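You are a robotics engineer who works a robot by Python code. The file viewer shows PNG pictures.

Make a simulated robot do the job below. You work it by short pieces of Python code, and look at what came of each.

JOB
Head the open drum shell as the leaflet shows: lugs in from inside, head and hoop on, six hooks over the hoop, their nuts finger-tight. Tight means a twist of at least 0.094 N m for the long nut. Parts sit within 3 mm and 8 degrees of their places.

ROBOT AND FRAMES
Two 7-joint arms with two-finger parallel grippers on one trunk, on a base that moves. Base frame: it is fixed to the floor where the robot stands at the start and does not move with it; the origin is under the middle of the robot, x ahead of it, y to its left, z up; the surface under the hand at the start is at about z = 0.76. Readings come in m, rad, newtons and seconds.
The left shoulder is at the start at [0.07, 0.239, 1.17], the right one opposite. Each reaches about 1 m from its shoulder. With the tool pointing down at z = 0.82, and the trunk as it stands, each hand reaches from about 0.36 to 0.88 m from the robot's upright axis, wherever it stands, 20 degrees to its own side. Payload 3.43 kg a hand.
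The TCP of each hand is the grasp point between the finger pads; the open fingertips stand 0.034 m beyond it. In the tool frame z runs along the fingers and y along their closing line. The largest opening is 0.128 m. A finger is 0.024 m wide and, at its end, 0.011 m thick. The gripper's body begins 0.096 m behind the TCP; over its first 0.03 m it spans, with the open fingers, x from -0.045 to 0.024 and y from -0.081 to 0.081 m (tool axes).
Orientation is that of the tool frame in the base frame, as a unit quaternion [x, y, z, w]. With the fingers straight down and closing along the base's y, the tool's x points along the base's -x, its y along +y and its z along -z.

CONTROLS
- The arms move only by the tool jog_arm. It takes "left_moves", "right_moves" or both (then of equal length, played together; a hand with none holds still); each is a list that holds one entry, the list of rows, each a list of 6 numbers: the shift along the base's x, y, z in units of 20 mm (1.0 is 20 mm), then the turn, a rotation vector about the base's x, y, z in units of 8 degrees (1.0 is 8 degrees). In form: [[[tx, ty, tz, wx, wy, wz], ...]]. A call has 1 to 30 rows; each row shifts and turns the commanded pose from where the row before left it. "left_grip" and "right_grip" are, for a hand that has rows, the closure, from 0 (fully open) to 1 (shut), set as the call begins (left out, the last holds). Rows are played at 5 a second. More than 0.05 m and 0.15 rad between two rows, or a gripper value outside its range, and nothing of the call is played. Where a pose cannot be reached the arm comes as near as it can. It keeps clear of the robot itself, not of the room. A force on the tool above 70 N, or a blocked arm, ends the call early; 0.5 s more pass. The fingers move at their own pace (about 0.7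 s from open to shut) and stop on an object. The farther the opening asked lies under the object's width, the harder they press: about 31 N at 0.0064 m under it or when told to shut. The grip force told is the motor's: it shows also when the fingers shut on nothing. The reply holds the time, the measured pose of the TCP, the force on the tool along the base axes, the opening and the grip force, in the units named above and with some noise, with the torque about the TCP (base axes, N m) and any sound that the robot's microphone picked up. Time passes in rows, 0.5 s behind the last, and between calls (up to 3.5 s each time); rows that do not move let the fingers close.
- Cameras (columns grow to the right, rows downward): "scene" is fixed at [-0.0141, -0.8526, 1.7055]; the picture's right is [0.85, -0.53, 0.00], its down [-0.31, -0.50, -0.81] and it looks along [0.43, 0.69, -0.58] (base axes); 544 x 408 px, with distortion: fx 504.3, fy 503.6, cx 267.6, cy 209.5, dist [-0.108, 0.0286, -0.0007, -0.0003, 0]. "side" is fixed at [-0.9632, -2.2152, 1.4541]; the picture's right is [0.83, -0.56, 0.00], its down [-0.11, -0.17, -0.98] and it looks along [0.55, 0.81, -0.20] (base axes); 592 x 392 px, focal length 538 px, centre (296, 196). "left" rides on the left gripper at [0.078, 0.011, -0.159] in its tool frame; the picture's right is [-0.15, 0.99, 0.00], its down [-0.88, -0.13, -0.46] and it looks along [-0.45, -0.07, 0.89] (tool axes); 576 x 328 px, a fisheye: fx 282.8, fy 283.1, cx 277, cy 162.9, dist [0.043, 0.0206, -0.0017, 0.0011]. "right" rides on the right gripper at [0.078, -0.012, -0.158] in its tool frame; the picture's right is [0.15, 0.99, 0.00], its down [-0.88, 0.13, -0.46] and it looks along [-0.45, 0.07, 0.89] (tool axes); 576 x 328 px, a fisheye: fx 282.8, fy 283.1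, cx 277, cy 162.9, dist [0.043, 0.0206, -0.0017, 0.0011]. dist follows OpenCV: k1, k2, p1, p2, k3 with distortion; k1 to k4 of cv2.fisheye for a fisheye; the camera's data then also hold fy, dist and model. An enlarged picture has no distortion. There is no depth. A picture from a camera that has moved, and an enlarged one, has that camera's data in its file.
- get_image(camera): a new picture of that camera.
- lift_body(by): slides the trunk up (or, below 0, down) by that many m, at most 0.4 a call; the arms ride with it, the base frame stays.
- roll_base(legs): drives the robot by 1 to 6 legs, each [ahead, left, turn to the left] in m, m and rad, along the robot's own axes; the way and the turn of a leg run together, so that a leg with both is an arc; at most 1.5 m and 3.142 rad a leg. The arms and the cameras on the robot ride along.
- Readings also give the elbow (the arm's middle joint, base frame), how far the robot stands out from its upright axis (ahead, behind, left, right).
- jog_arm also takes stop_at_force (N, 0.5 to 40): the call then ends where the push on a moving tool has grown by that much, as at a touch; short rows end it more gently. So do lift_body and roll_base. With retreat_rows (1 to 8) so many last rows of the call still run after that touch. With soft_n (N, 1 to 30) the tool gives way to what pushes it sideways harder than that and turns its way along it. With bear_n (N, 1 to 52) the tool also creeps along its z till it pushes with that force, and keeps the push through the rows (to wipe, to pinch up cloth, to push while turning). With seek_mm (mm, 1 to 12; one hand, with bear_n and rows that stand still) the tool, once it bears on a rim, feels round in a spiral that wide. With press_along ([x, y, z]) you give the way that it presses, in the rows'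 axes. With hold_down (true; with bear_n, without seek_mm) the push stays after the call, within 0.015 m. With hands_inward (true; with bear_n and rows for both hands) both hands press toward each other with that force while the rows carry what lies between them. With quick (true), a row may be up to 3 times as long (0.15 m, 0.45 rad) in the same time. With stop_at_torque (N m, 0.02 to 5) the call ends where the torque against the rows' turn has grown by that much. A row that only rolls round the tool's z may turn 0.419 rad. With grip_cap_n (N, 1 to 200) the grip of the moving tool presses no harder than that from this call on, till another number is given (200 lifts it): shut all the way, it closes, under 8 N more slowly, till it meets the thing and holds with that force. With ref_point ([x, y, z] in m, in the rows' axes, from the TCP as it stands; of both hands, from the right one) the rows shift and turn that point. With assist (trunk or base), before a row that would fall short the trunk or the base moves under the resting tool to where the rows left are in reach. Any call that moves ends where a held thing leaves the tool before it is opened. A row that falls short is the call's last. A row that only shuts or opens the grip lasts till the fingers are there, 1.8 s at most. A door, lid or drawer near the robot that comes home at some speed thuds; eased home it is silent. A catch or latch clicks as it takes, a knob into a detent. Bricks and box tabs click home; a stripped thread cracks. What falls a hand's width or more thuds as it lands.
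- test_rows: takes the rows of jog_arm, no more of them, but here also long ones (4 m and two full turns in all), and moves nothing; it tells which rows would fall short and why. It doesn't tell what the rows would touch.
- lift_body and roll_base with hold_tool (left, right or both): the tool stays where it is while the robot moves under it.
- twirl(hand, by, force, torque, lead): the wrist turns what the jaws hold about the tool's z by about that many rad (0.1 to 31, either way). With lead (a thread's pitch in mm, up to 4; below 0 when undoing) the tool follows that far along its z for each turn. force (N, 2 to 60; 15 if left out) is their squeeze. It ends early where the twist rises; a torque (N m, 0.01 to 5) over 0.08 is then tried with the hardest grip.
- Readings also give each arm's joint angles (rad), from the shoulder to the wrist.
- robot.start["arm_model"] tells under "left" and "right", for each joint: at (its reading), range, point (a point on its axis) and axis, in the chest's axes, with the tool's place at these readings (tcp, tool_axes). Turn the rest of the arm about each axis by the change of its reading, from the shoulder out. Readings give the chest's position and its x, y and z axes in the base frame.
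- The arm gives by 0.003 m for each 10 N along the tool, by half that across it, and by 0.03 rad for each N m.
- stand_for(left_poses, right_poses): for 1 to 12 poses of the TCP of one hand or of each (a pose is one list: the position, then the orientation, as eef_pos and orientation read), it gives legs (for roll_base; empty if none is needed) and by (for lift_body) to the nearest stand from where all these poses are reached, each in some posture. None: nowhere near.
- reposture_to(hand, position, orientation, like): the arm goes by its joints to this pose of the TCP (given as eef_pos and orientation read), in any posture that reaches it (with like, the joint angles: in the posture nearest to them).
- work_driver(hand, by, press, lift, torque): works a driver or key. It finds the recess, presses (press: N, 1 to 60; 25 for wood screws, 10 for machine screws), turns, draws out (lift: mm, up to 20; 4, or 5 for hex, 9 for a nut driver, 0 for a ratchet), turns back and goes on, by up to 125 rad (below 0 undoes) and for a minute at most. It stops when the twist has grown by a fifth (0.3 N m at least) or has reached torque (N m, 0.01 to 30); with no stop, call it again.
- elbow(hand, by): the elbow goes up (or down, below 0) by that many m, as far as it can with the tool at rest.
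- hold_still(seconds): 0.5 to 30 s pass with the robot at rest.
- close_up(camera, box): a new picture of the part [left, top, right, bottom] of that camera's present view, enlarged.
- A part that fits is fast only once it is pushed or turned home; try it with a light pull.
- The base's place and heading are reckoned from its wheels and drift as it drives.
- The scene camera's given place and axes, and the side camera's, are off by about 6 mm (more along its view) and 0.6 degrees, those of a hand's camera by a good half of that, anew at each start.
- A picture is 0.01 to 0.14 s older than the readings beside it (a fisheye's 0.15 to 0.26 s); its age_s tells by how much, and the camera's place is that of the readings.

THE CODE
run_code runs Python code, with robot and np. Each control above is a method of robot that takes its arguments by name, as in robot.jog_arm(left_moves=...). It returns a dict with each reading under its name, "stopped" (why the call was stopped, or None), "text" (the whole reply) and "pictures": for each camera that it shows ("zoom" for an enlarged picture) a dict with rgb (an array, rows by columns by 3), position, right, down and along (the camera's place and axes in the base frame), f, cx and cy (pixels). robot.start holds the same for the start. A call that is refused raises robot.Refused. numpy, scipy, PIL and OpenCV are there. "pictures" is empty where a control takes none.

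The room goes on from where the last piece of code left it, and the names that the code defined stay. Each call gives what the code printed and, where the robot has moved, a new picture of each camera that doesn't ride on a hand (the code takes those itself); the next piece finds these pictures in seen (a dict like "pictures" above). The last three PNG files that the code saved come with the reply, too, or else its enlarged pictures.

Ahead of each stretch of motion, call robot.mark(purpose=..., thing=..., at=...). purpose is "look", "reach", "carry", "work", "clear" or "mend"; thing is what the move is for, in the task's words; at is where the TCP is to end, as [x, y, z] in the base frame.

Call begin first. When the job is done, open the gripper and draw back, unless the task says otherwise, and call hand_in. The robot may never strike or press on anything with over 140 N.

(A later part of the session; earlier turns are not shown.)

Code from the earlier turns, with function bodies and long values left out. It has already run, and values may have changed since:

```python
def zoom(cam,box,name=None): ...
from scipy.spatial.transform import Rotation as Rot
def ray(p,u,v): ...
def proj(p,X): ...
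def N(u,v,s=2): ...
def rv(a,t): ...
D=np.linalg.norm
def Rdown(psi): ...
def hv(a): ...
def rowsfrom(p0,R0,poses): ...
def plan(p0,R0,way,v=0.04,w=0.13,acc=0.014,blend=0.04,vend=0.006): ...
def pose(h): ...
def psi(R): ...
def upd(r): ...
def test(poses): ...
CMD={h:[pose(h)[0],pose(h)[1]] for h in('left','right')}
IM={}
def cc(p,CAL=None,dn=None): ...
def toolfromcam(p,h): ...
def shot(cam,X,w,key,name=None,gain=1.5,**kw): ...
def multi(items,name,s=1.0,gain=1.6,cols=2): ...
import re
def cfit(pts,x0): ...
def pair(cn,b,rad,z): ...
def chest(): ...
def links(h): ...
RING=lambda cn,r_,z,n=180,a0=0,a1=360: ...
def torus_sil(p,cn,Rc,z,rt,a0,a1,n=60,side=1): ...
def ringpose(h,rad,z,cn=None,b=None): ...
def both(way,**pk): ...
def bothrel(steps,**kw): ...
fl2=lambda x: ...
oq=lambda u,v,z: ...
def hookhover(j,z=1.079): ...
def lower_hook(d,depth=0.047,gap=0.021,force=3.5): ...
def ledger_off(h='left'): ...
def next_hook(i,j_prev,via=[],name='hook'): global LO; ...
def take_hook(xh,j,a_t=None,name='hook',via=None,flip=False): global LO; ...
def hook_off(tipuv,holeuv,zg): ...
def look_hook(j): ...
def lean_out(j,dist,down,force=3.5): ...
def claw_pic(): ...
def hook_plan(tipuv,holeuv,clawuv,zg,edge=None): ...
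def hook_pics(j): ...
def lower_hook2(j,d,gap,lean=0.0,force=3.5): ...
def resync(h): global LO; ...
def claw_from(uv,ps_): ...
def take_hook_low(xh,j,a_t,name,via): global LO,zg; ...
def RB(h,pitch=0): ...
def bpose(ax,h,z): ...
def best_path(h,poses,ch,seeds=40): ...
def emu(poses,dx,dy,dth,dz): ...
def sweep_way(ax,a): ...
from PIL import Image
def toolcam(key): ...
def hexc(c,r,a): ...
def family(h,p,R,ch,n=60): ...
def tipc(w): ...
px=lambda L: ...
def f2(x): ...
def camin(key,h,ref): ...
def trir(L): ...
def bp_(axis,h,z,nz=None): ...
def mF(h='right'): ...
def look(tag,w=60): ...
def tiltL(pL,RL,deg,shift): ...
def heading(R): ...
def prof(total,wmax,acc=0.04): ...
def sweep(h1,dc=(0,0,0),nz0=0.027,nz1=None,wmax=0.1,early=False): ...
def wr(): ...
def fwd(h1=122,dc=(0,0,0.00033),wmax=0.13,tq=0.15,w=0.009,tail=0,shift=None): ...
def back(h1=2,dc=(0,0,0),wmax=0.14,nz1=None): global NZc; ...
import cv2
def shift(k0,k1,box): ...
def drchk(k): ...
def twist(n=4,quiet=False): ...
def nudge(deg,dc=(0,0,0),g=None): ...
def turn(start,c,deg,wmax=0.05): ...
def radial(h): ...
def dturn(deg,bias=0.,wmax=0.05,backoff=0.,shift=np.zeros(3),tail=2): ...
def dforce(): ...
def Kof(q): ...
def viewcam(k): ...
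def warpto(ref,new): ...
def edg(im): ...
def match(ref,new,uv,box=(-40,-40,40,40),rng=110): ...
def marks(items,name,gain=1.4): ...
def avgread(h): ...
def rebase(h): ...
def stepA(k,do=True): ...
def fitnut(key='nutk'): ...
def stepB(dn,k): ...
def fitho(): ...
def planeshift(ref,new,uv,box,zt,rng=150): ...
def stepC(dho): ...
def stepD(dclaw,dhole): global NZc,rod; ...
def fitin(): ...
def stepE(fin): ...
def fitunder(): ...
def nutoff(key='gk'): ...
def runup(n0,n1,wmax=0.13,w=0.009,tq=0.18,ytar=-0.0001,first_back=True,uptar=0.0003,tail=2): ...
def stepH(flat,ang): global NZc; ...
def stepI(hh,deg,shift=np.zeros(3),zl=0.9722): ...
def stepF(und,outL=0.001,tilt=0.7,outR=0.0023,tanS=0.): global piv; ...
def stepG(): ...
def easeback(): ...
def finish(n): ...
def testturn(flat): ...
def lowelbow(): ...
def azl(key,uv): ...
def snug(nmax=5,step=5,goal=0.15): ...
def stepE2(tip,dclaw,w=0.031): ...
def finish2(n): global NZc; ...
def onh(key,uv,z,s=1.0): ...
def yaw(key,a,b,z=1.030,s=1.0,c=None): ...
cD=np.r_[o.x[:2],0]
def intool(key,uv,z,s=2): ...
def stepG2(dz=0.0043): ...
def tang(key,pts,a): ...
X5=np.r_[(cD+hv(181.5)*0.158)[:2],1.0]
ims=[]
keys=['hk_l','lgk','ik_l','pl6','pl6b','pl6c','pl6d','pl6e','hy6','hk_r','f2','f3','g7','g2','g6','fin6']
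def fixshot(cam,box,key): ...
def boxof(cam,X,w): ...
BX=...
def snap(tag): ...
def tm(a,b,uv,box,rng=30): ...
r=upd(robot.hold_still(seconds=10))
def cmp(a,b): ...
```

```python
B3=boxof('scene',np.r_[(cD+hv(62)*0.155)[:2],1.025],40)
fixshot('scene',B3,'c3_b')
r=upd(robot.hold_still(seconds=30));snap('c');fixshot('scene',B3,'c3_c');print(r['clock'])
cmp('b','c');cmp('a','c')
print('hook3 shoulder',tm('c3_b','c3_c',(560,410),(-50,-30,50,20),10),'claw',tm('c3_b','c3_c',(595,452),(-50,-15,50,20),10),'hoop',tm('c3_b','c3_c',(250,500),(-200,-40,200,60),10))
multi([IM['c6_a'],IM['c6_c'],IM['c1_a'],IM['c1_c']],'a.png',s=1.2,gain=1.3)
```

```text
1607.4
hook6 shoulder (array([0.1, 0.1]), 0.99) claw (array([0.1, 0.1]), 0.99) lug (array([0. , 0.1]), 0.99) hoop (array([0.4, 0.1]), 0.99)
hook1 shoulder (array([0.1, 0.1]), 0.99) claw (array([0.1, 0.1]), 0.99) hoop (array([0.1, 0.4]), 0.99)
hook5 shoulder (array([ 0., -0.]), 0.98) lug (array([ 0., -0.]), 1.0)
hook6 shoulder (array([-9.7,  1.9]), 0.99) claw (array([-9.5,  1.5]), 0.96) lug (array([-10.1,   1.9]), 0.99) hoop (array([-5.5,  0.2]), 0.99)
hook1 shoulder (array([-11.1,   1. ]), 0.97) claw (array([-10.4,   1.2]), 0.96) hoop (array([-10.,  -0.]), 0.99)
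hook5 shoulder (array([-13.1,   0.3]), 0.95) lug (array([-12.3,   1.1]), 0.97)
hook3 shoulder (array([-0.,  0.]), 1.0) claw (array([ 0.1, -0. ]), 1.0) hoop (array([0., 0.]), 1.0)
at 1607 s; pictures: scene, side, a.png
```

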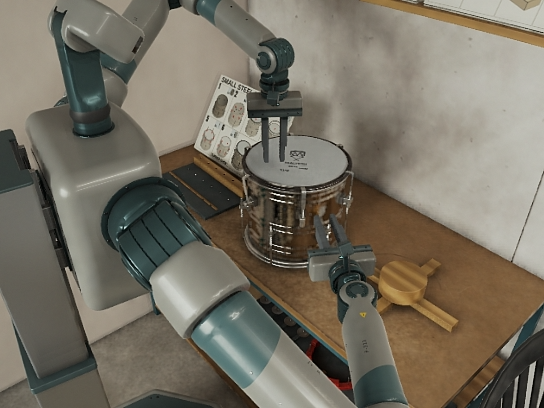

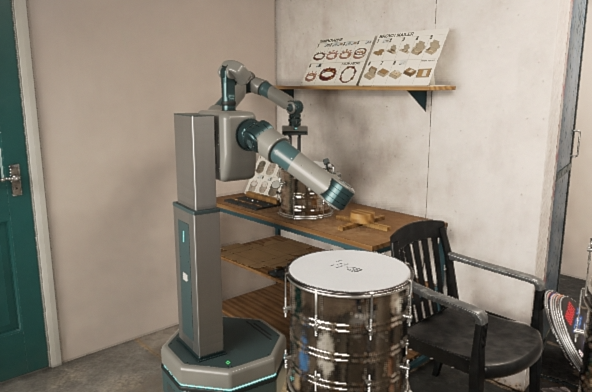

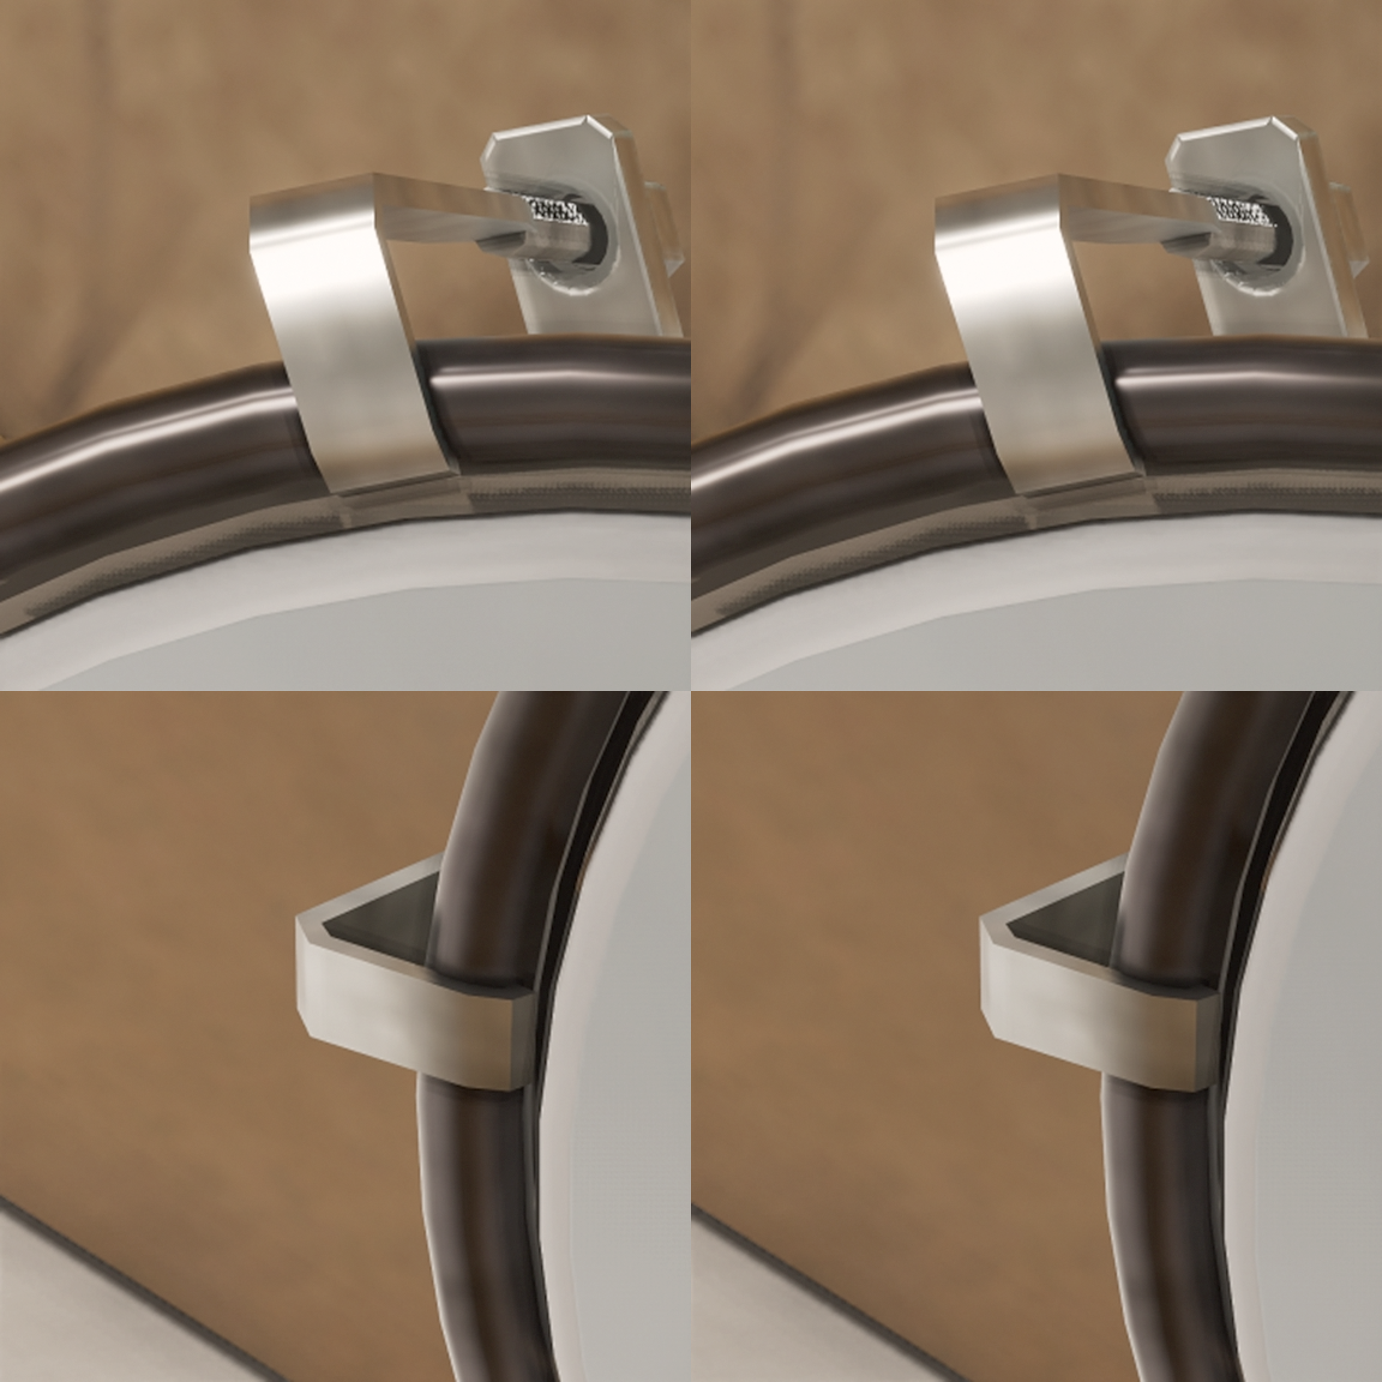

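```python
def tri2(k1,uv1,k2,uv2):
    o1,d1=ray(cc(IM[k1]),*N(*uv1));o2,d2=ray(cc(IM[k2]),*N(*uv2))
    t=np.linalg.lstsq(np.c_[d1,-d2],o2-o1,rcond=None)[0];A=o1+t[0]*d1;B=o2+t[1]*d2
    return (A+B)/2,D(A-B)
def cyl(X,a): return 'r %.1f t %.1f z %.1f'%((X-cD)@hv(a)*1e3,(X-cD)@hv(a+90)*1e3,X[2]*1e3)
for nm,u1,k2,u2 in(('shank top',(765,216),'p5b',(388,601)),('flat outer',(737,277),'p5b',(428,552)),('claw end',(465,497),'p5b',(635,562)),('tip low',(447,493),'p5b',(634,586)),('lug corner',(372,10),'p5a',(585,851)),('hole',(345,152),'p5a',(626,835))):
    X,e=tri2('hy5b',u1,k2,u2);print(nm,cyl(X,181.5),'miss %.1f'%(e*1e3))
yaw('hy5b',(765,216),(864,360),1.025,2);yaw('hy5b',(465,497),(566,632),1.027,2)
for uv in((400,400),(620,785),(245,200)): print('hoop edge',cyl(onh('hy5b',uv,1.022,2),181.5),D((onh('hy5b',uv,1.022,2)-cD)[:2]))
print(CMD['left'][0],pose('left')[0],CMD['right'][0],pose('right')[0])
```

```text
shank top r 172.0 t 9.3 z 1022.7 miss 1.8
flat outer r 168.7 t 9.0 z 1027.1 miss 1.6
claw end r 151.5 t 7.3 z 1027.1 miss 1.3
tip low r 151.3 t 7.2 z 1024.9 miss 2.0
lug corner r 168.1 t 10.9 z 949.1 miss 2.4
hole r 161.3 t 4.0 z 949.4 miss 1.3
hy5b width 9.8 ang 183.3 R 171.3 yaw(ccw) 2.4
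hy5b width 9.7 ang 182.5 R 151.2 yaw(ccw) 3.4
hoop edge r 150.9 t 12.2 z 1022.0 0.15142012663385568
hoop edge r 150.1 t -14.0 z 1022.0 0.150707108080032
hoop edge r 149.6 t 26.3 z 1022.0 0.15191779765324334
[0.588 0.095 1.098] [0.5877 0.0944 1.099 ] [ 0.56 -0.17  1.03] [ 0.5593 -0.1699  1.0317]
at 1607 s; pictures: none, as the robot has not moved
```

```python
N5=cD+hv(182.5)*0.159
def nutpose(c,h,nz=0.0285,z=0.918): return (np.r_[(c-hv(h)*nz)[:2],z],RB(h))
pR,RR=CMD['right']
app=plan(pR,RR,[(np.array([0.49,-0.03,0.97]),RB(55),0.04),nutpose(N5,40,0.07),nutpose(N5,40)])
for lo in(2,-15,-30,-58):
    print(lo,end=' ');test({'right':app+[nutpose(N5,h) for h in np.r_[np.linspace(40,62,3),np.linspace(62,lo,12)]]})
def q7(P): return [float(v) for v in np.r_[P[0],Rot.from_matrix(P[1]).as_quat()]]
PL5=(np.r_[(cD+hv(182.3)*0.166)[:2],1.044],Rdown(2))
for lo in(2,-28,-58):
    try:
        r=robot.stand_for(left_poses=[q7(PL5)],right_poses=[q7(nutpose(N5,h)) for h in np.linspace(62,lo,5)]);print(lo,r['text'])
    except Exception as e: print(lo,e)
```

```text
2 test: every row is in reach
-15 test: right hand would fall short: row 24, 25, 26 (row 24: the arm would meet the robot's body; short by 0.002 m and 0.07 rad; the last pose is in reach with the trunk moved by -0.65 m; with assist the robot looks for a place from which the rows are in reach)
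-30 test: right hand would fall short: row 23, 24, 25, 26 (row 23: the arm would meet the robot's body; short by 0.004 m and 0.14 rad; no clear posture reaches the last pose from here; it does with the base 0.0 m ahead and 0.2 to the left; with assist the robot looks for a place from which the rows are in reach)
-58 test: right hand would fall short: row 21, 22, 23, 24, 25, 26 (row 21: the arm would meet the robot's body; short by 0.003 m and 0.122 rad; no clear posture reaches the last pose from here; it does with the base 0.0 m ahead and 0.45 to the left; with assist the robot looks for a place from which the rows are in reach)
2 legs: []
by: 0.0
-28 legs: [[0.0, 0.15, 0.0]]
by: 0.0
-58 legs: [[-0.075, 0.3, 0.0]]
by: 0.0
at 1607 s; pictures: scene, side
```

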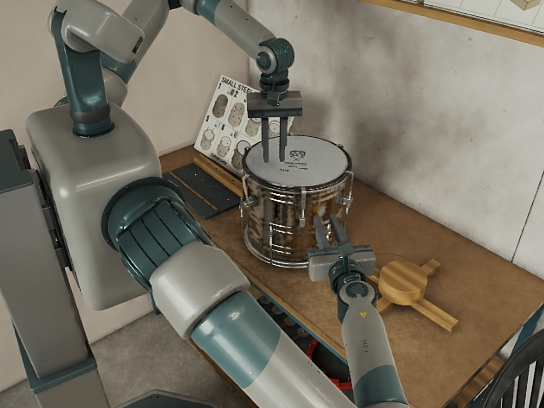

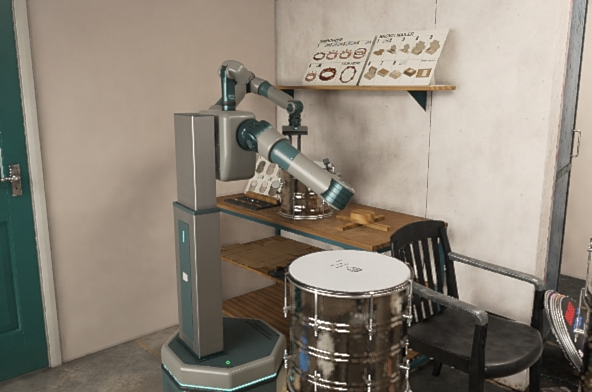

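```python
def over(key,c1,c2,hs,s=2,zc=1.0278,zh=1.0225,rt=0.0045):
    # distance of the claw's end corners from the hoop's tube centre line (inward +), from the outer silhouette
    o=cc(IM[key])['position'];C=[onh(key,c,zc,s) for c in(c1,c2)];Hs=[]
    for h in hs:
        X=onh(key,h,zh,s);u=(X-cD)*[1,1,0];u/=D(u);d=X-o;ang=np.arctan2(d@u,-d[2]);Hs.append(D((X-cD)[:2])-rt/np.cos(ang))
    Rh=np.mean(Hs);a=[np.degrees(np.arctan2(*(c-cD)[[1,0]]))%360 for c in C];order=np.argsort([((x-a[0]+180)%360) for x in a])
    print(key,'view %.0f'%np.degrees(ang),'hoop R %.1f'%(Rh*1e3),'claw end inward of tube centre: cw %.1f ccw %.1f'%tuple((Rh-D((C[i]-cD)[:2]))*1e3 for i in order))
over('hy1',(370,203),(450,288),[(322,243),(420,345)],1)
over('n1l',(589,922),(713,904),[(560,783),(695,761)])
over('hy1b',(567,786),(741,752),[(515,587),(705,560)])
over('p1l',(853,515),(848,667),[(712,450),(695,645)])
over('hy2',(245,203),(346,198),[(245,294),(355,282)],1)
over('hy2c',(790,550),(755,659),[(655,490),(618,640)])
over('h3a',(357,308),(556,244),[(390,436),(650,403)])
over('h3f',(399,444),(594,370),[(445,581),(700,511)])
over('hy4',(302,594),(366,732),[(452,512),(522,680)])
over('hy5',(531,866),(730,860),[(488,645),(700,657)])
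over('hy6',(497,764),(672,738),[(455,572),(645,548)])
over('hy6c',(400,572),(477,672),[(533,478),(614,615)])
over('hy6d',(553,822),(752,784),[(470,602),(695,566)])
multi([cc(IM[k]) for k in('in_l0','t1l','s13l','lg_l0')],'a.png',s=1.2,gain=1.4)
```

```text
hy1 view 25 hoop R 143.8 claw end inward of tube centre: cw 4.9 ccw 5.2
n1l view -24 hoop R 146.7 claw end inward of tube centre: cw 4.7 ccw 5.1
hy1b view -24 hoop R 145.3 claw end inward of tube centre: cw 4.5 ccw 5.4
p1l view 32 hoop R 145.8 claw end inward of tube centre: cw 5.2 ccw 6.1
hy2 view 15 hoop R 144.5 claw end inward of tube centre: cw 5.8 ccw 5.2
hy2c view 13 hoop R 143.5 claw end inward of tube centre: cw 5.4 ccw 5.2
h3a view 16 hoop R 143.0 claw end inward of tube centre: cw 3.2 ccw 5.1
h3f view 16 hoop R 144.7 claw end inward of tube centre: cw 4.0 ccw 4.8
hy4 view 4 hoop R 143.6 claw end inward of tube centre: cw 5.3 ccw 5.3
hy5 view -4 hoop R 145.6 claw end inward of tube centre: cw 4.4 ccw 5.3
hy6 view -23 hoop R 146.4 claw end inward of tube centre: cw 4.3 ccw 4.8
hy6c view 9 hoop R 147.1 claw end inward of tube centre: cw 4.7 ccw 5.2
hy6d view 1 hoop R 148.8 claw end inward of tube centre: cw 4.8 ccw 5.4
at 1607 s; pictures: a.png
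```

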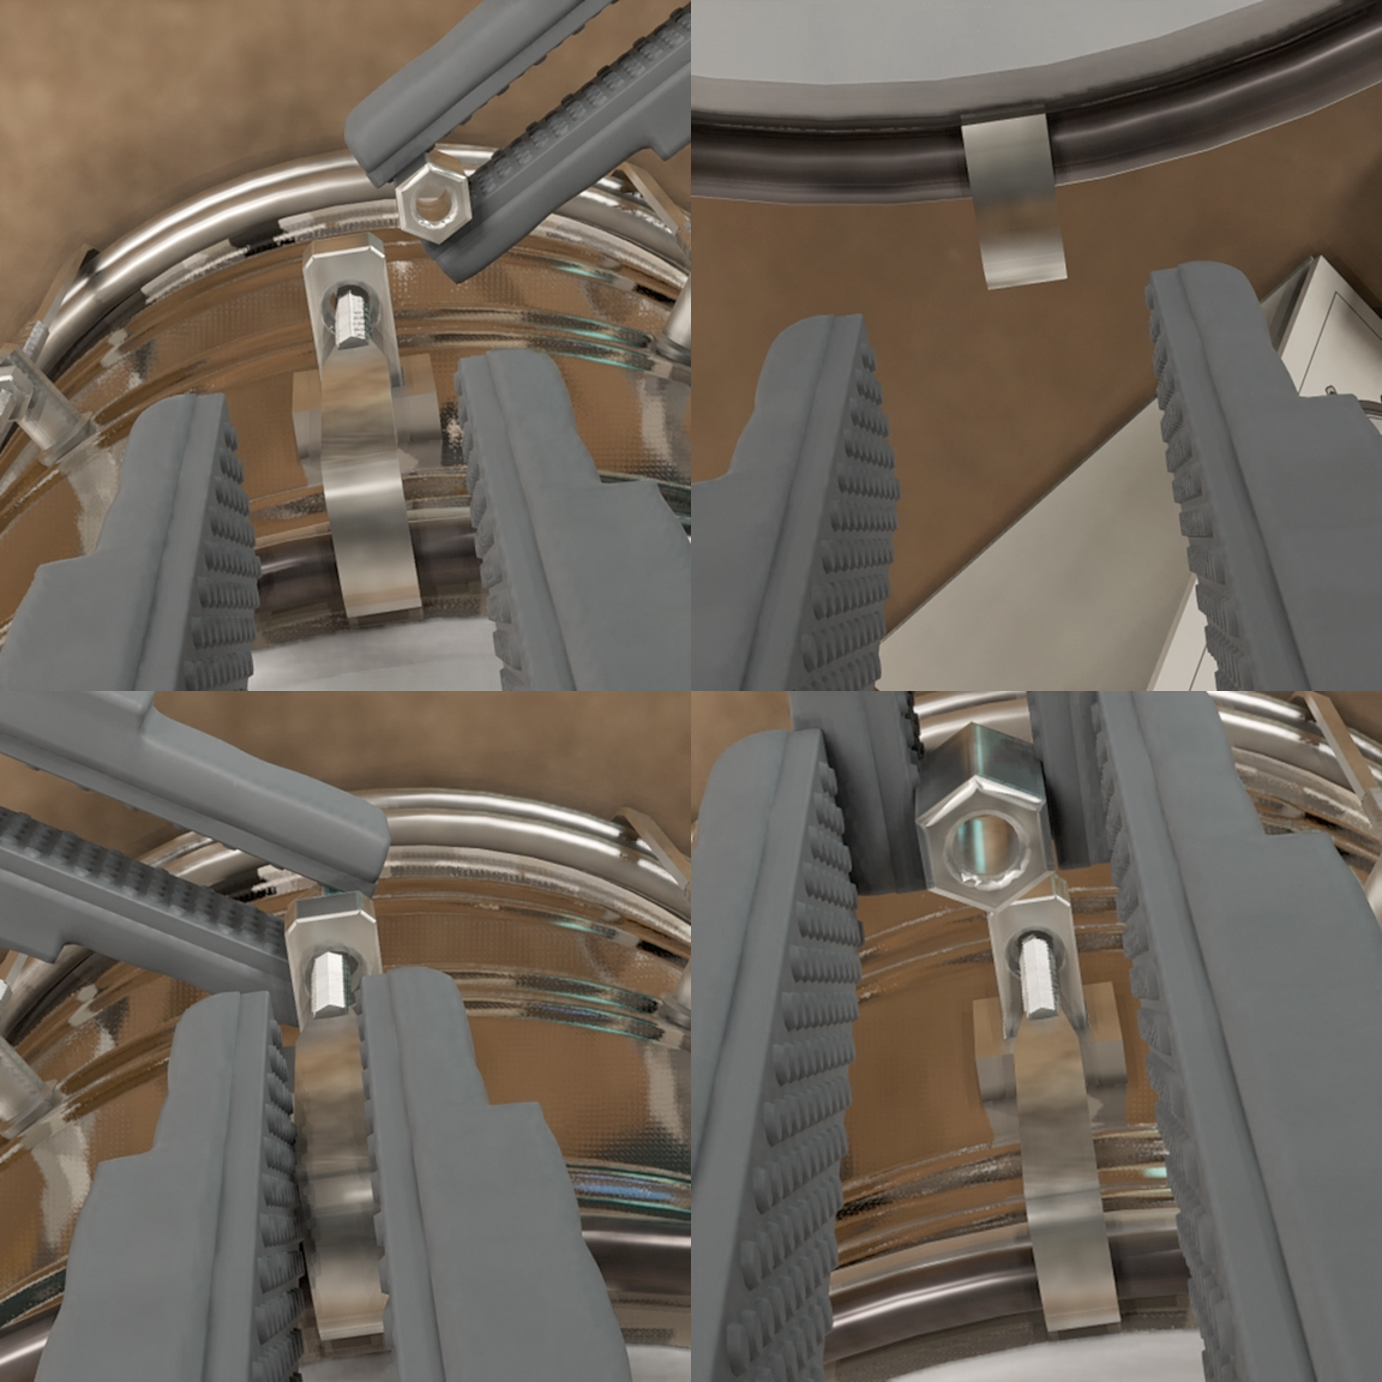

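```python
def rview(key,X,half=0.05,n=420):
    # re-project the raw frame onto the vertical radial plane of hook 5
    raw=cc(IM[key]['raw']);rr=np.linspace(0.135,0.19,n);zz=np.linspace(1.04,0.91,int(n*0.13/0.055))
    Rr_,Zz=np.meshgrid(rr,zz);P=cD+Rr_[...,None]*hv(X)+Zz[...,None]*np.array([0,0,1.])
    uv=proj(raw,P.reshape(-1,3)).reshape(*Rr_.shape,2).astype(np.float32)
    a=cv2.remap(np.asarray(raw['rgb']),uv[...,0],uv[...,1],cv2.INTER_CUBIC);a=(255*(a/255.)**(1/1.4)).astype(np.uint8)
    cv2.putText(a,key,(5,20),cv2.FONT_HERSHEY_SIMPLEX,0.7,(255,0,0),2)
    for r_ in(0.159,0.169): x=int((r_-0.135)/0.055*(n-1));a[::6,x]=(255,0,0)
    return a
Image.fromarray(np.concatenate([rview(k,182,n=260) for k in('hk_l','ik_l','pl6','pl6b','pl6c','pl6d')],1)).save('a.png')
```

```text
at 1607 s; pictures: a.png
```

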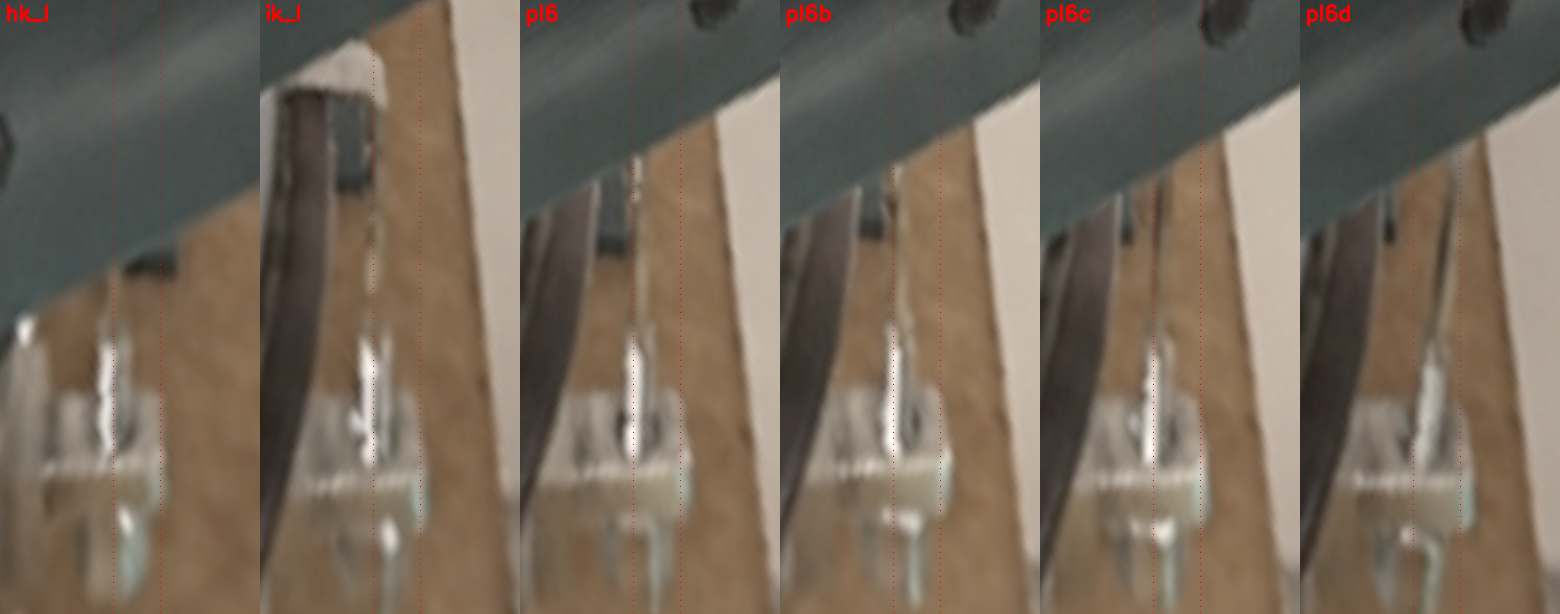

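```python
import inspect
r=robot.get_image(camera='scene');p=r['pictures']['scene']
Image.fromarray(np.asarray(p['rgb'])).resize((1088,816),Image.BICUBIC).save('a.png')
r=robot.get_image(camera='left');p=r['pictures']['left']
Image.fromarray(np.asarray(p['rgb'])).resize((1152,656),Image.BICUBIC).save('b.png')
r=robot.get_image(camera='right');p=r['pictures']['right']
Image.fromarray(np.asarray(p['rgb'])).resize((1152,656),Image.BICUBIC).save('c.png')
```

```text
at 1607 s; pictures: a.png, b.png, c.png
```

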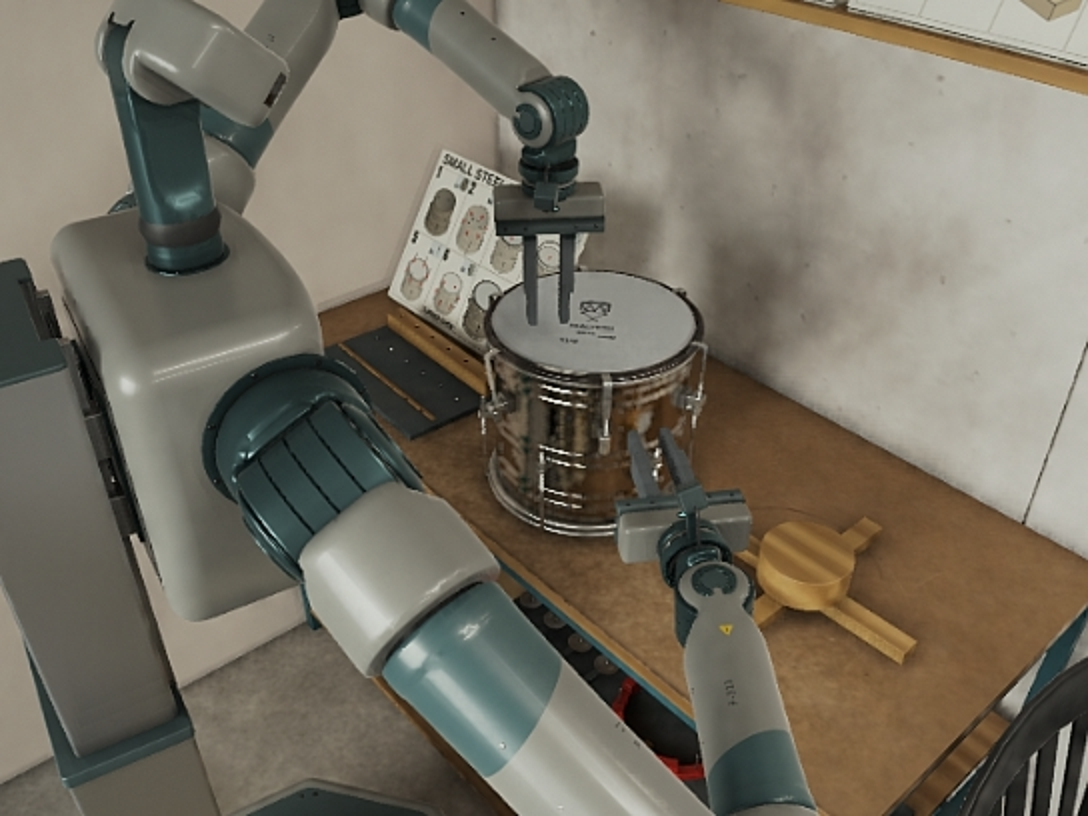

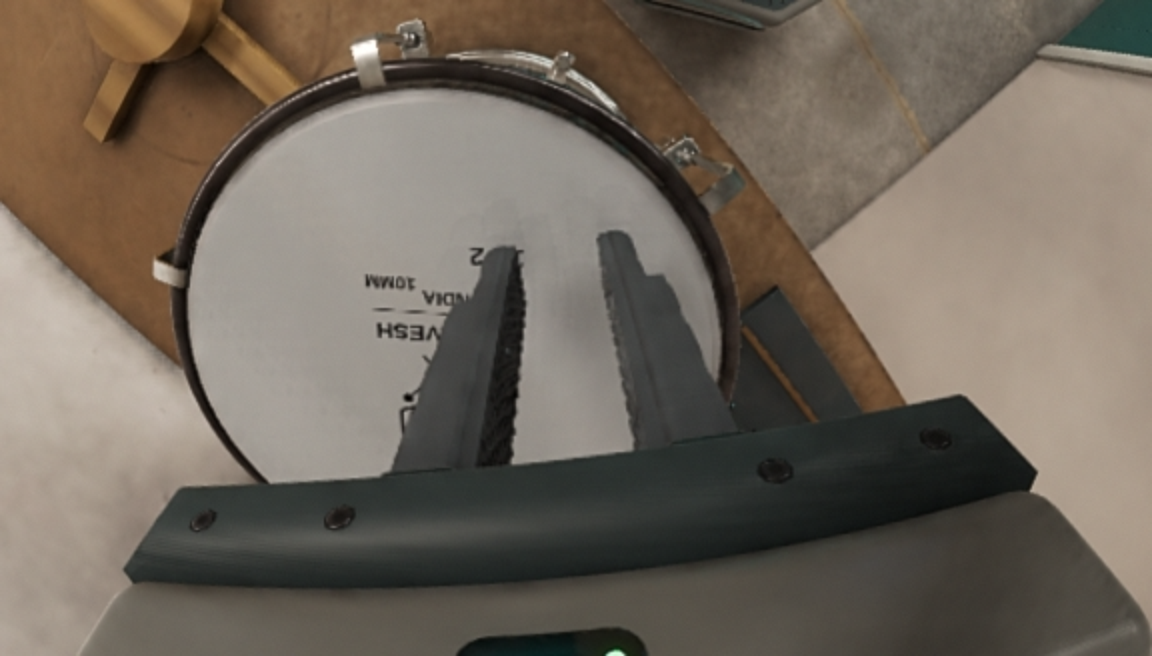

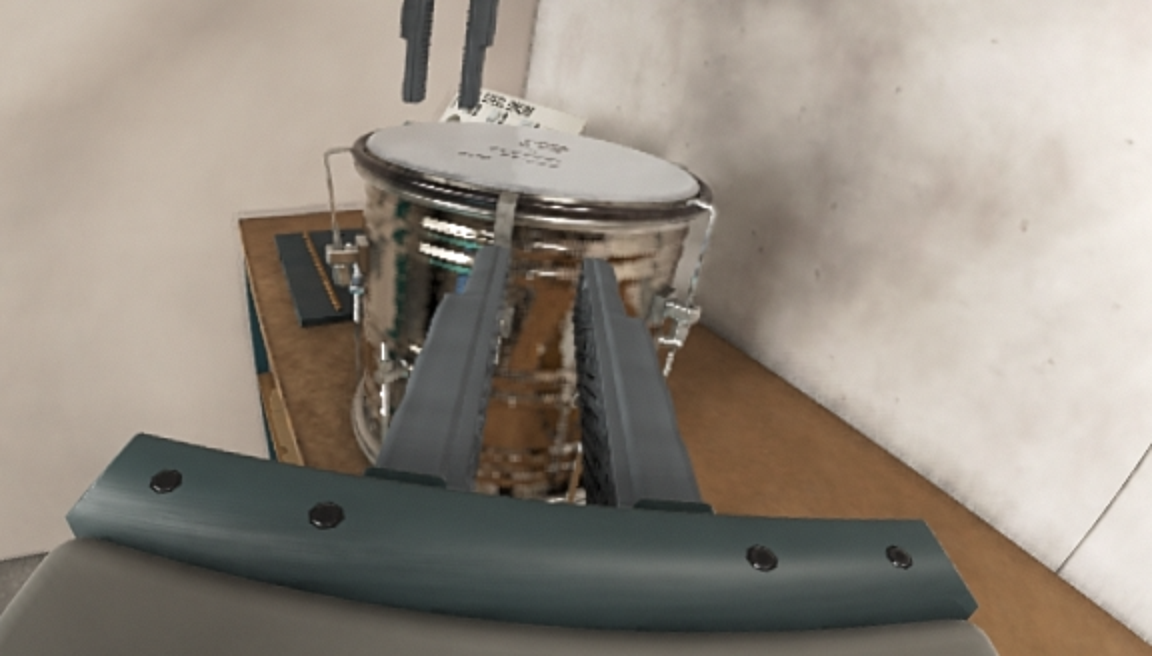

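```python
shot('right',np.array([0.522,0.117,0.97]),110,'m_r5','a.png',s=2)
shot('left',np.array([0.522,0.117,0.99]),90,'m_l5','b.png',s=2)
shot('scene',np.array([0.522,0.117,0.97]),70,'m_s5','c.png',s=2)
```

```text
at 1607 s; pictures: a.png, b.png, c.png
```

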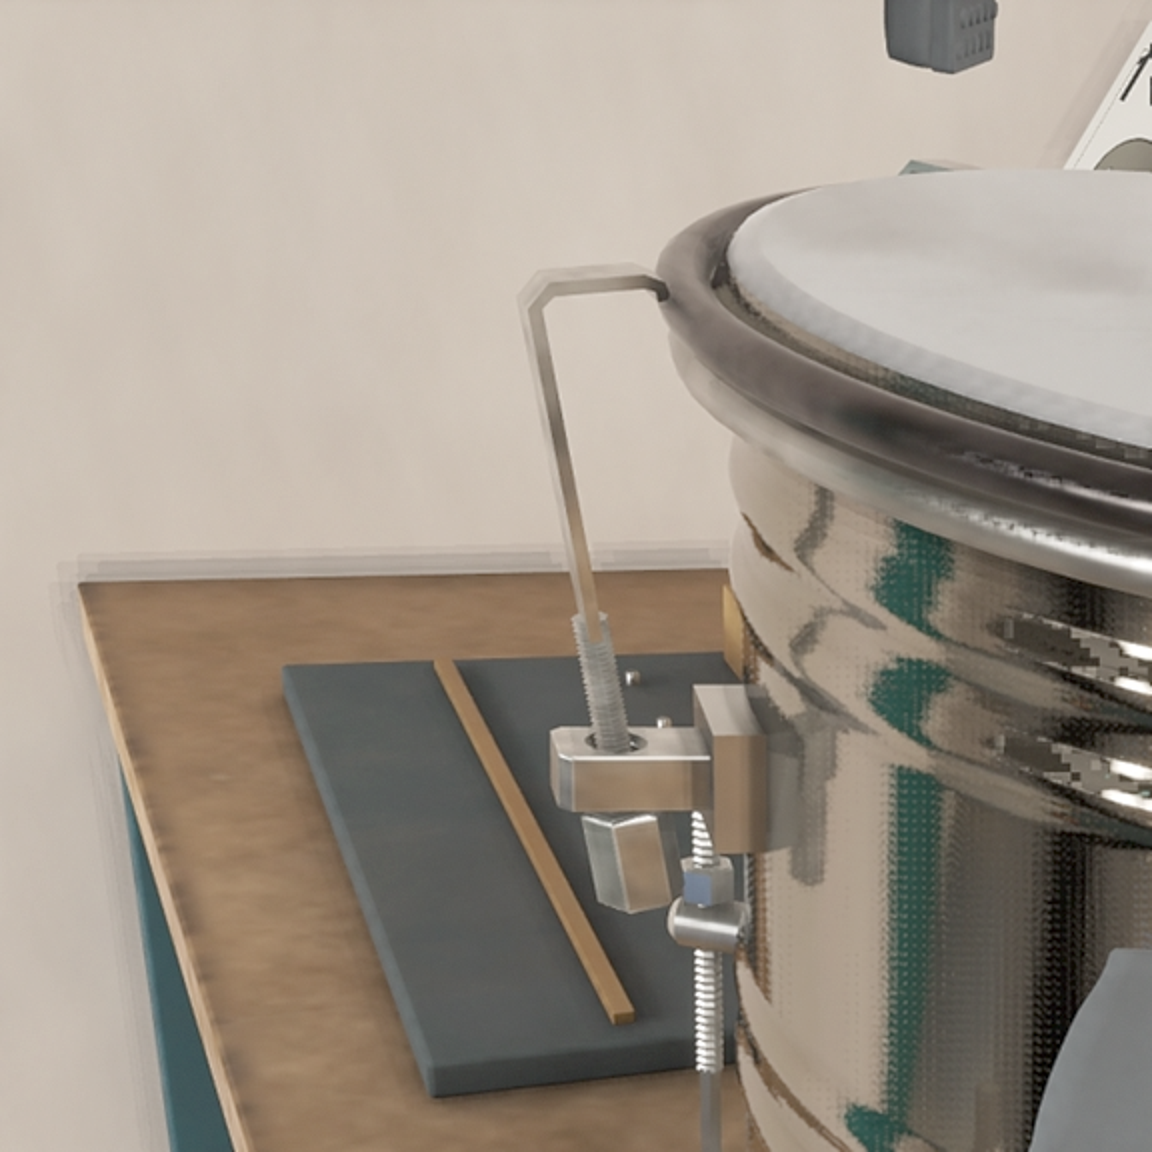

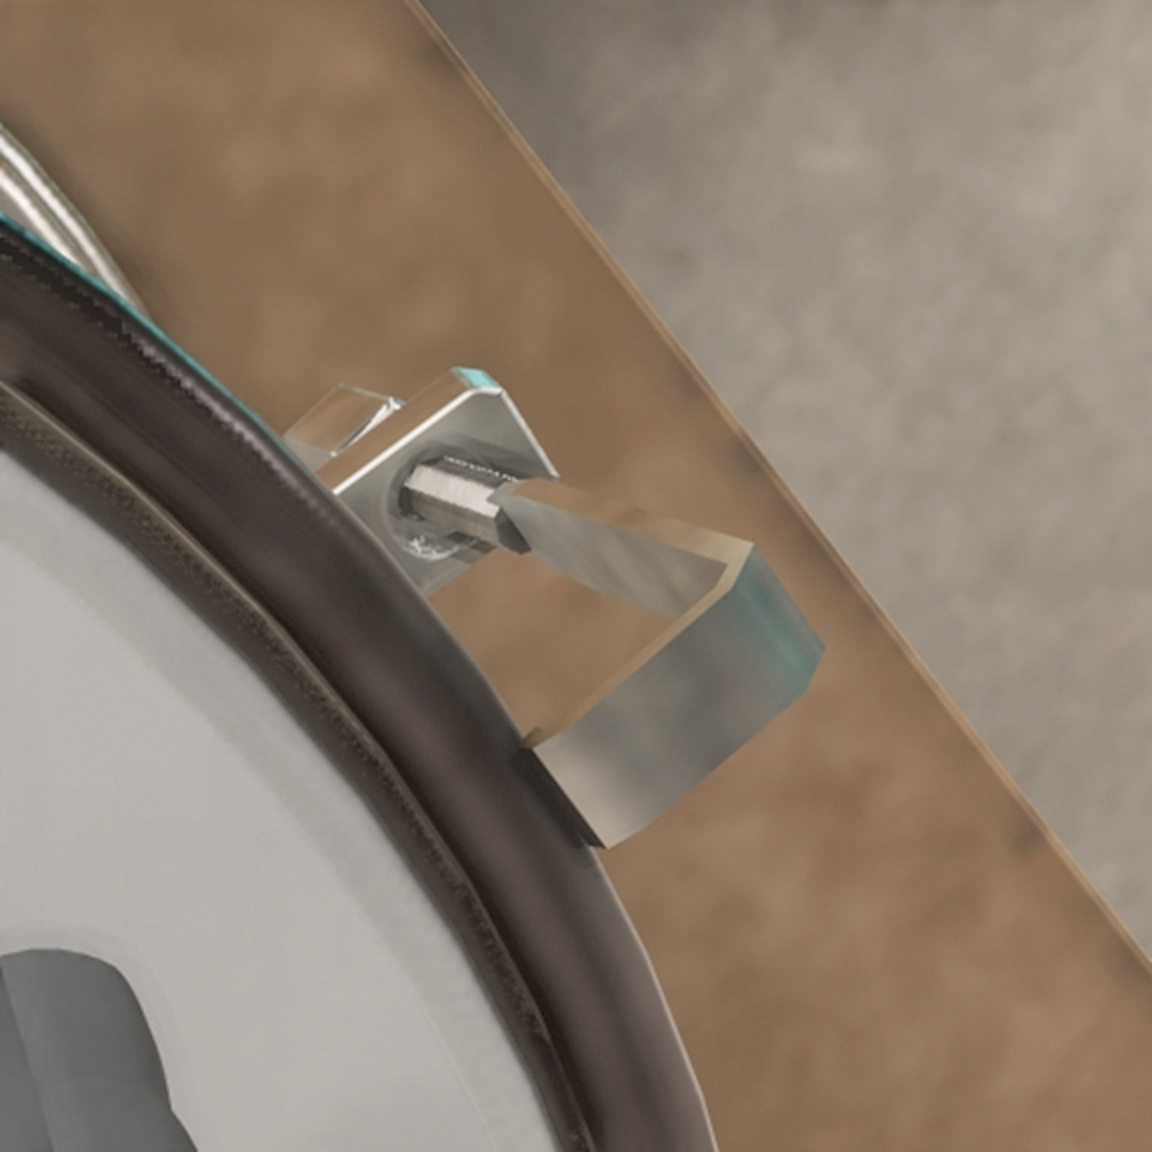

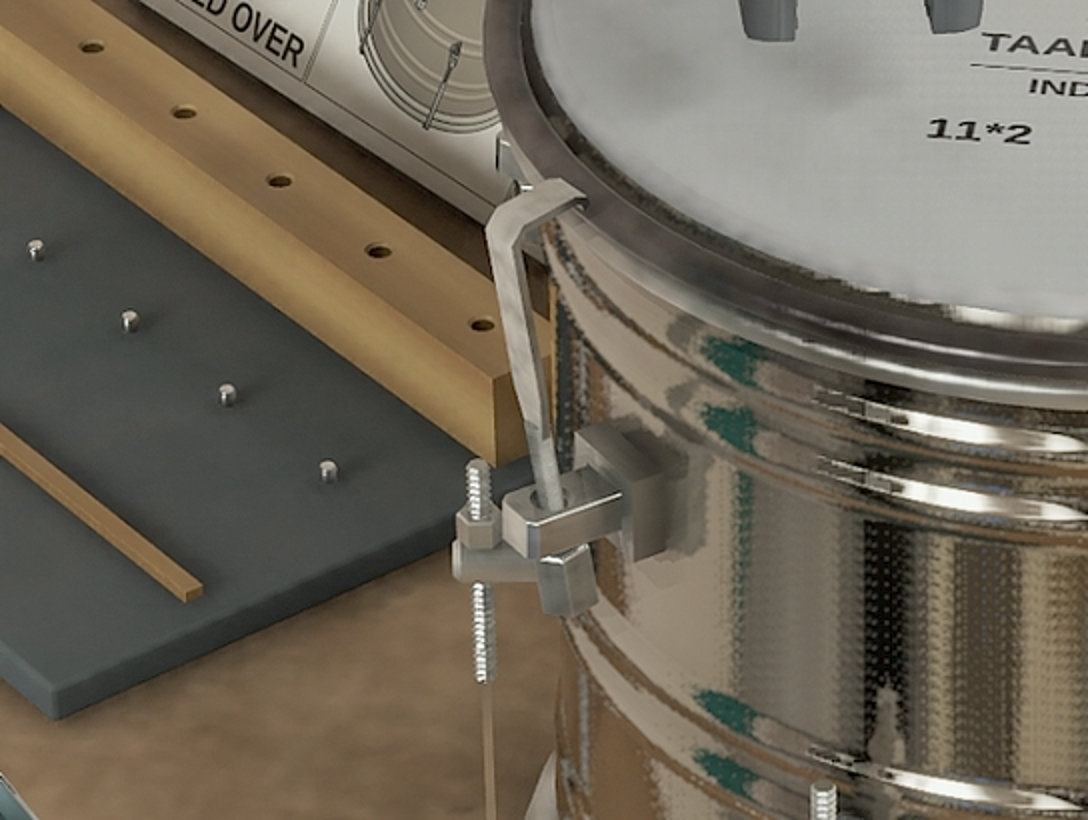

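```python
for nm,a,b in [('shoulder low',(527,316),(753,543)),('shoulder top',(548,283),(735,590)),('tip top',(667,288),(524,745)),('lug corner',(572,757),(470,393)),('rod at lug',(612,741),(425,492))]:
    X,e=tri2('m_r5',a,'m_l5',b);print(nm,X.round(4),cyl(X,182),'e %.1f'%(e*1e3))
# nut on the radial plane through the hook
def onplane(key,uv,P0,n,s=2):
    o,d=ray(cc(IM[key]),*N(uv[0],uv[1],s));return o+d*((P0-o)@n)/(d@n)
P0=np.r_[N5[:2],0.92]
for nm,uv in [('nut top',(620,815)),('nut bot',(634,903)),('rod lug',(612,741)),('rod top',(590,622)),('strip top',(531,310))]:
    X=onplane('m_r5',uv,P0,hv(272));print(nm,X.round(4),cyl(X,182))
print(robot.start['arm_model']['right'] if False else '')
```

```text
shoulder low [0.5085 0.1104 1.0216] r 172.3 t 7.5 z 1021.6 e 1.9
shoulder top [0.5117 0.1108 1.0267] r 169.0 t 7.2 z 1026.7 e 1.9
tip top [0.5292 0.1119 1.027 ] r 151.5 t 6.7 z 1027.0 e 2.0
lug corner [0.5124 0.1087 0.9493] r 168.4 t 9.3 z 949.3 e 2.5
rod at lug [0.5197 0.114  0.9501] r 161.0 t 4.3 z 950.1 e 3.5
nut top [0.519  0.1169 0.9355] r 161.5 t 1.4 z 935.5
nut bot [0.5209 0.1169 0.9185] r 159.7 t 1.4 z 918.5
rod lug [0.5181 0.1168 0.9493] r 162.4 t 1.4 z 949.3
rod top [0.5153 0.1167 0.9705] r 165.2 t 1.4 z 970.5
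strip top [0.5085 0.1165 1.0214] r 172.1 t 1.4 z 1021.4
at 1607 s; pictures: none, as the robot has not moved
```

```python
out=hv(182);tan=hv(272);UP=np.array([0,0,1.])
def Mt(deg): return rv(tan,np.radians(deg))
M5=Mt(7.5)
c5=np.array([0.5210,0.1169,0.918])
def np5(c,h,nz=0.0285,M=None):
    M=M5 if M is None else M
    return (c-M@hv(h)*nz,M@RB(h))
ntop=np.array([0.519,0.1169,0.9355])
GL=(ntop+M5@(out*0.006+UP*0.108),M5@Rdown(2))
HL=(GL[0]+M5@UP*0.055,GL[1])
print(GL[0],HL[0])
pl=plan(*CMD['left'],[HL,GL]);test({'left':pl})
pre5=np5(c5,8,0.075)
wr_=[(np.array([0.47,-0.03,0.97]),RB(40)),pre5]
pr=plan(*CMD['right'],wr_)
test({'right':pr+[np5(c5,8)]+[np5(c5,h) for h in(2,-4,10,20,30,40,50,62)]})
test({'right':pr+[np5(c5,8)]+[np5(c5,h) for h in(2,-8,-18,-28,-38,-48,-58)]})
test({'right':pr+[np5(c5,h,M=np.eye(3)) for h in(8,2,-4,10,20,30,40,50,62)]})
```

```text
[0.499  0.1162 1.0418] [0.4918 0.1159 1.0963]
test: every row is in reach
test: right hand would fall short: row 15 (row 15: the arm would meet the robot's body; short by 0.003 m and 0.105 rad; another posture of the arm reaches the last pose; with assist the robot looks for a place from which the rows are in reach)
test: right hand would fall short: row 15, 16, 17, 18, 19, 20 (row 15: the arm would meet the robot's body; short by 0.005 m and 0.175 rad; no clear posture reaches the last pose from here; it does with the base 0.0 m ahead and 0.45 to the left; with assist the robot looks for a place from which the rows are in reach)
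test: every row is in reach
at 1607 s; pictures: scene, side
```

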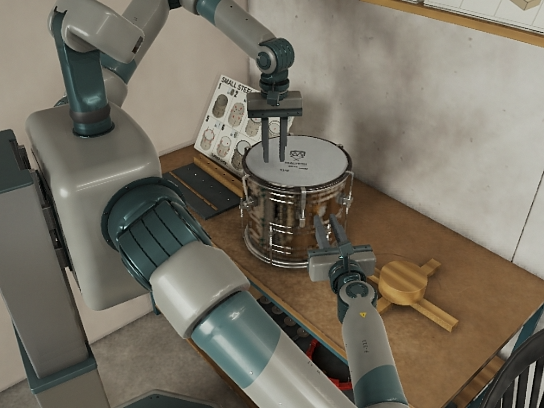

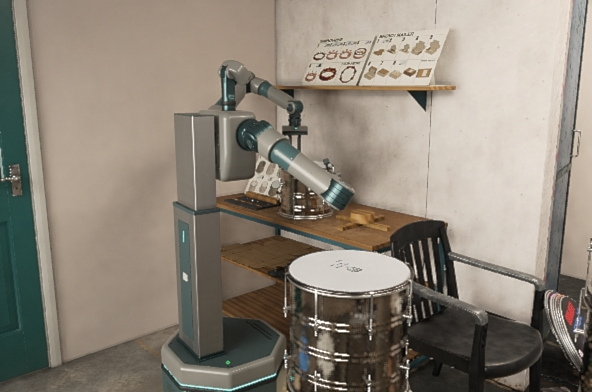

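```python
def tq(poses):
    n=max(len(x) for x in poses.values());a={}
    for h,x in poses.items():
        x=list(x)+[x[-1]]*(n-len(x)); a[h+'_moves']=[rowsfrom(*CMD[h],x)]
    return robot.test_rows(**a)['text']
def lowest(b,M):
    b=np.array(b);hs=list(range(62,-63,-6))
    ps=[np5(c5-b,h,M=M) for h in hs]
    t=tq({'right':[(ps[0][0]*0.5+CMD['right'][0]*0.5,RB(62))]+ps})
    if 'every row' in t: return hs[-1],''
    rows=[int(x) for x in re.search(r'row ([\d, ]+) \(',t).group(1).split(',')]
    k=min(rows)-2
    return (hs[k-1] if k>=1 else None),re.search(r'\(row \d+: ([^;]*);',t).group(1)[:40]
for dz in (0,0.07,0.14):
    for dx in (0,-0.05,-0.1):
        print('dz',dz,'dx',dx,[ (dy,lowest([dx,dy,dz],M5)[0]) for dy in (0,0.1,0.2,0.3,0.36)])
```

```text
dz 0 dx 0 [(0, 2), (0.1, -16), (0.2, -28), (0.3, -58), (0.36, 2)]
dz 0 dx -0.05 [(0, -10), (0.1, -16), (0.2, -28), (0.3, -34), (0.36, -28)]
dz 0 dx -0.1 [(0, -10), (0.1, -16), (0.2, -46), (0.3, -58), (0.36, -58)]
dz 0.07 dx 0 [(0, 2), (0.1, -10), (0.2, 20), (0.3, 8), (0.36, 2)]
dz 0.07 dx -0.05 [(0, 2), (0.1, 26), (0.2, 20), (0.3, 8), (0.36, 2)]
dz 0.07 dx -0.1 [(0, -4), (0.1, -28), (0.2, 20), (0.3, 8), (0.36, 2)]
dz 0.14 dx 0 [(0, 8), (0.1, 32), (0.2, 20), (0.3, 14), (0.36, 8)]
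dz 0.14 dx -0.05 [(0, 8), (0.1, 32), (0.2, 20), (0.3, 14), (0.36, 2)]
dz 0.14 dx -0.1 [(0, 2), (0.1, 26), (0.2, 20), (0.3, 8), (0.36, 2)]
at 1607 s; pictures: scene, side
```

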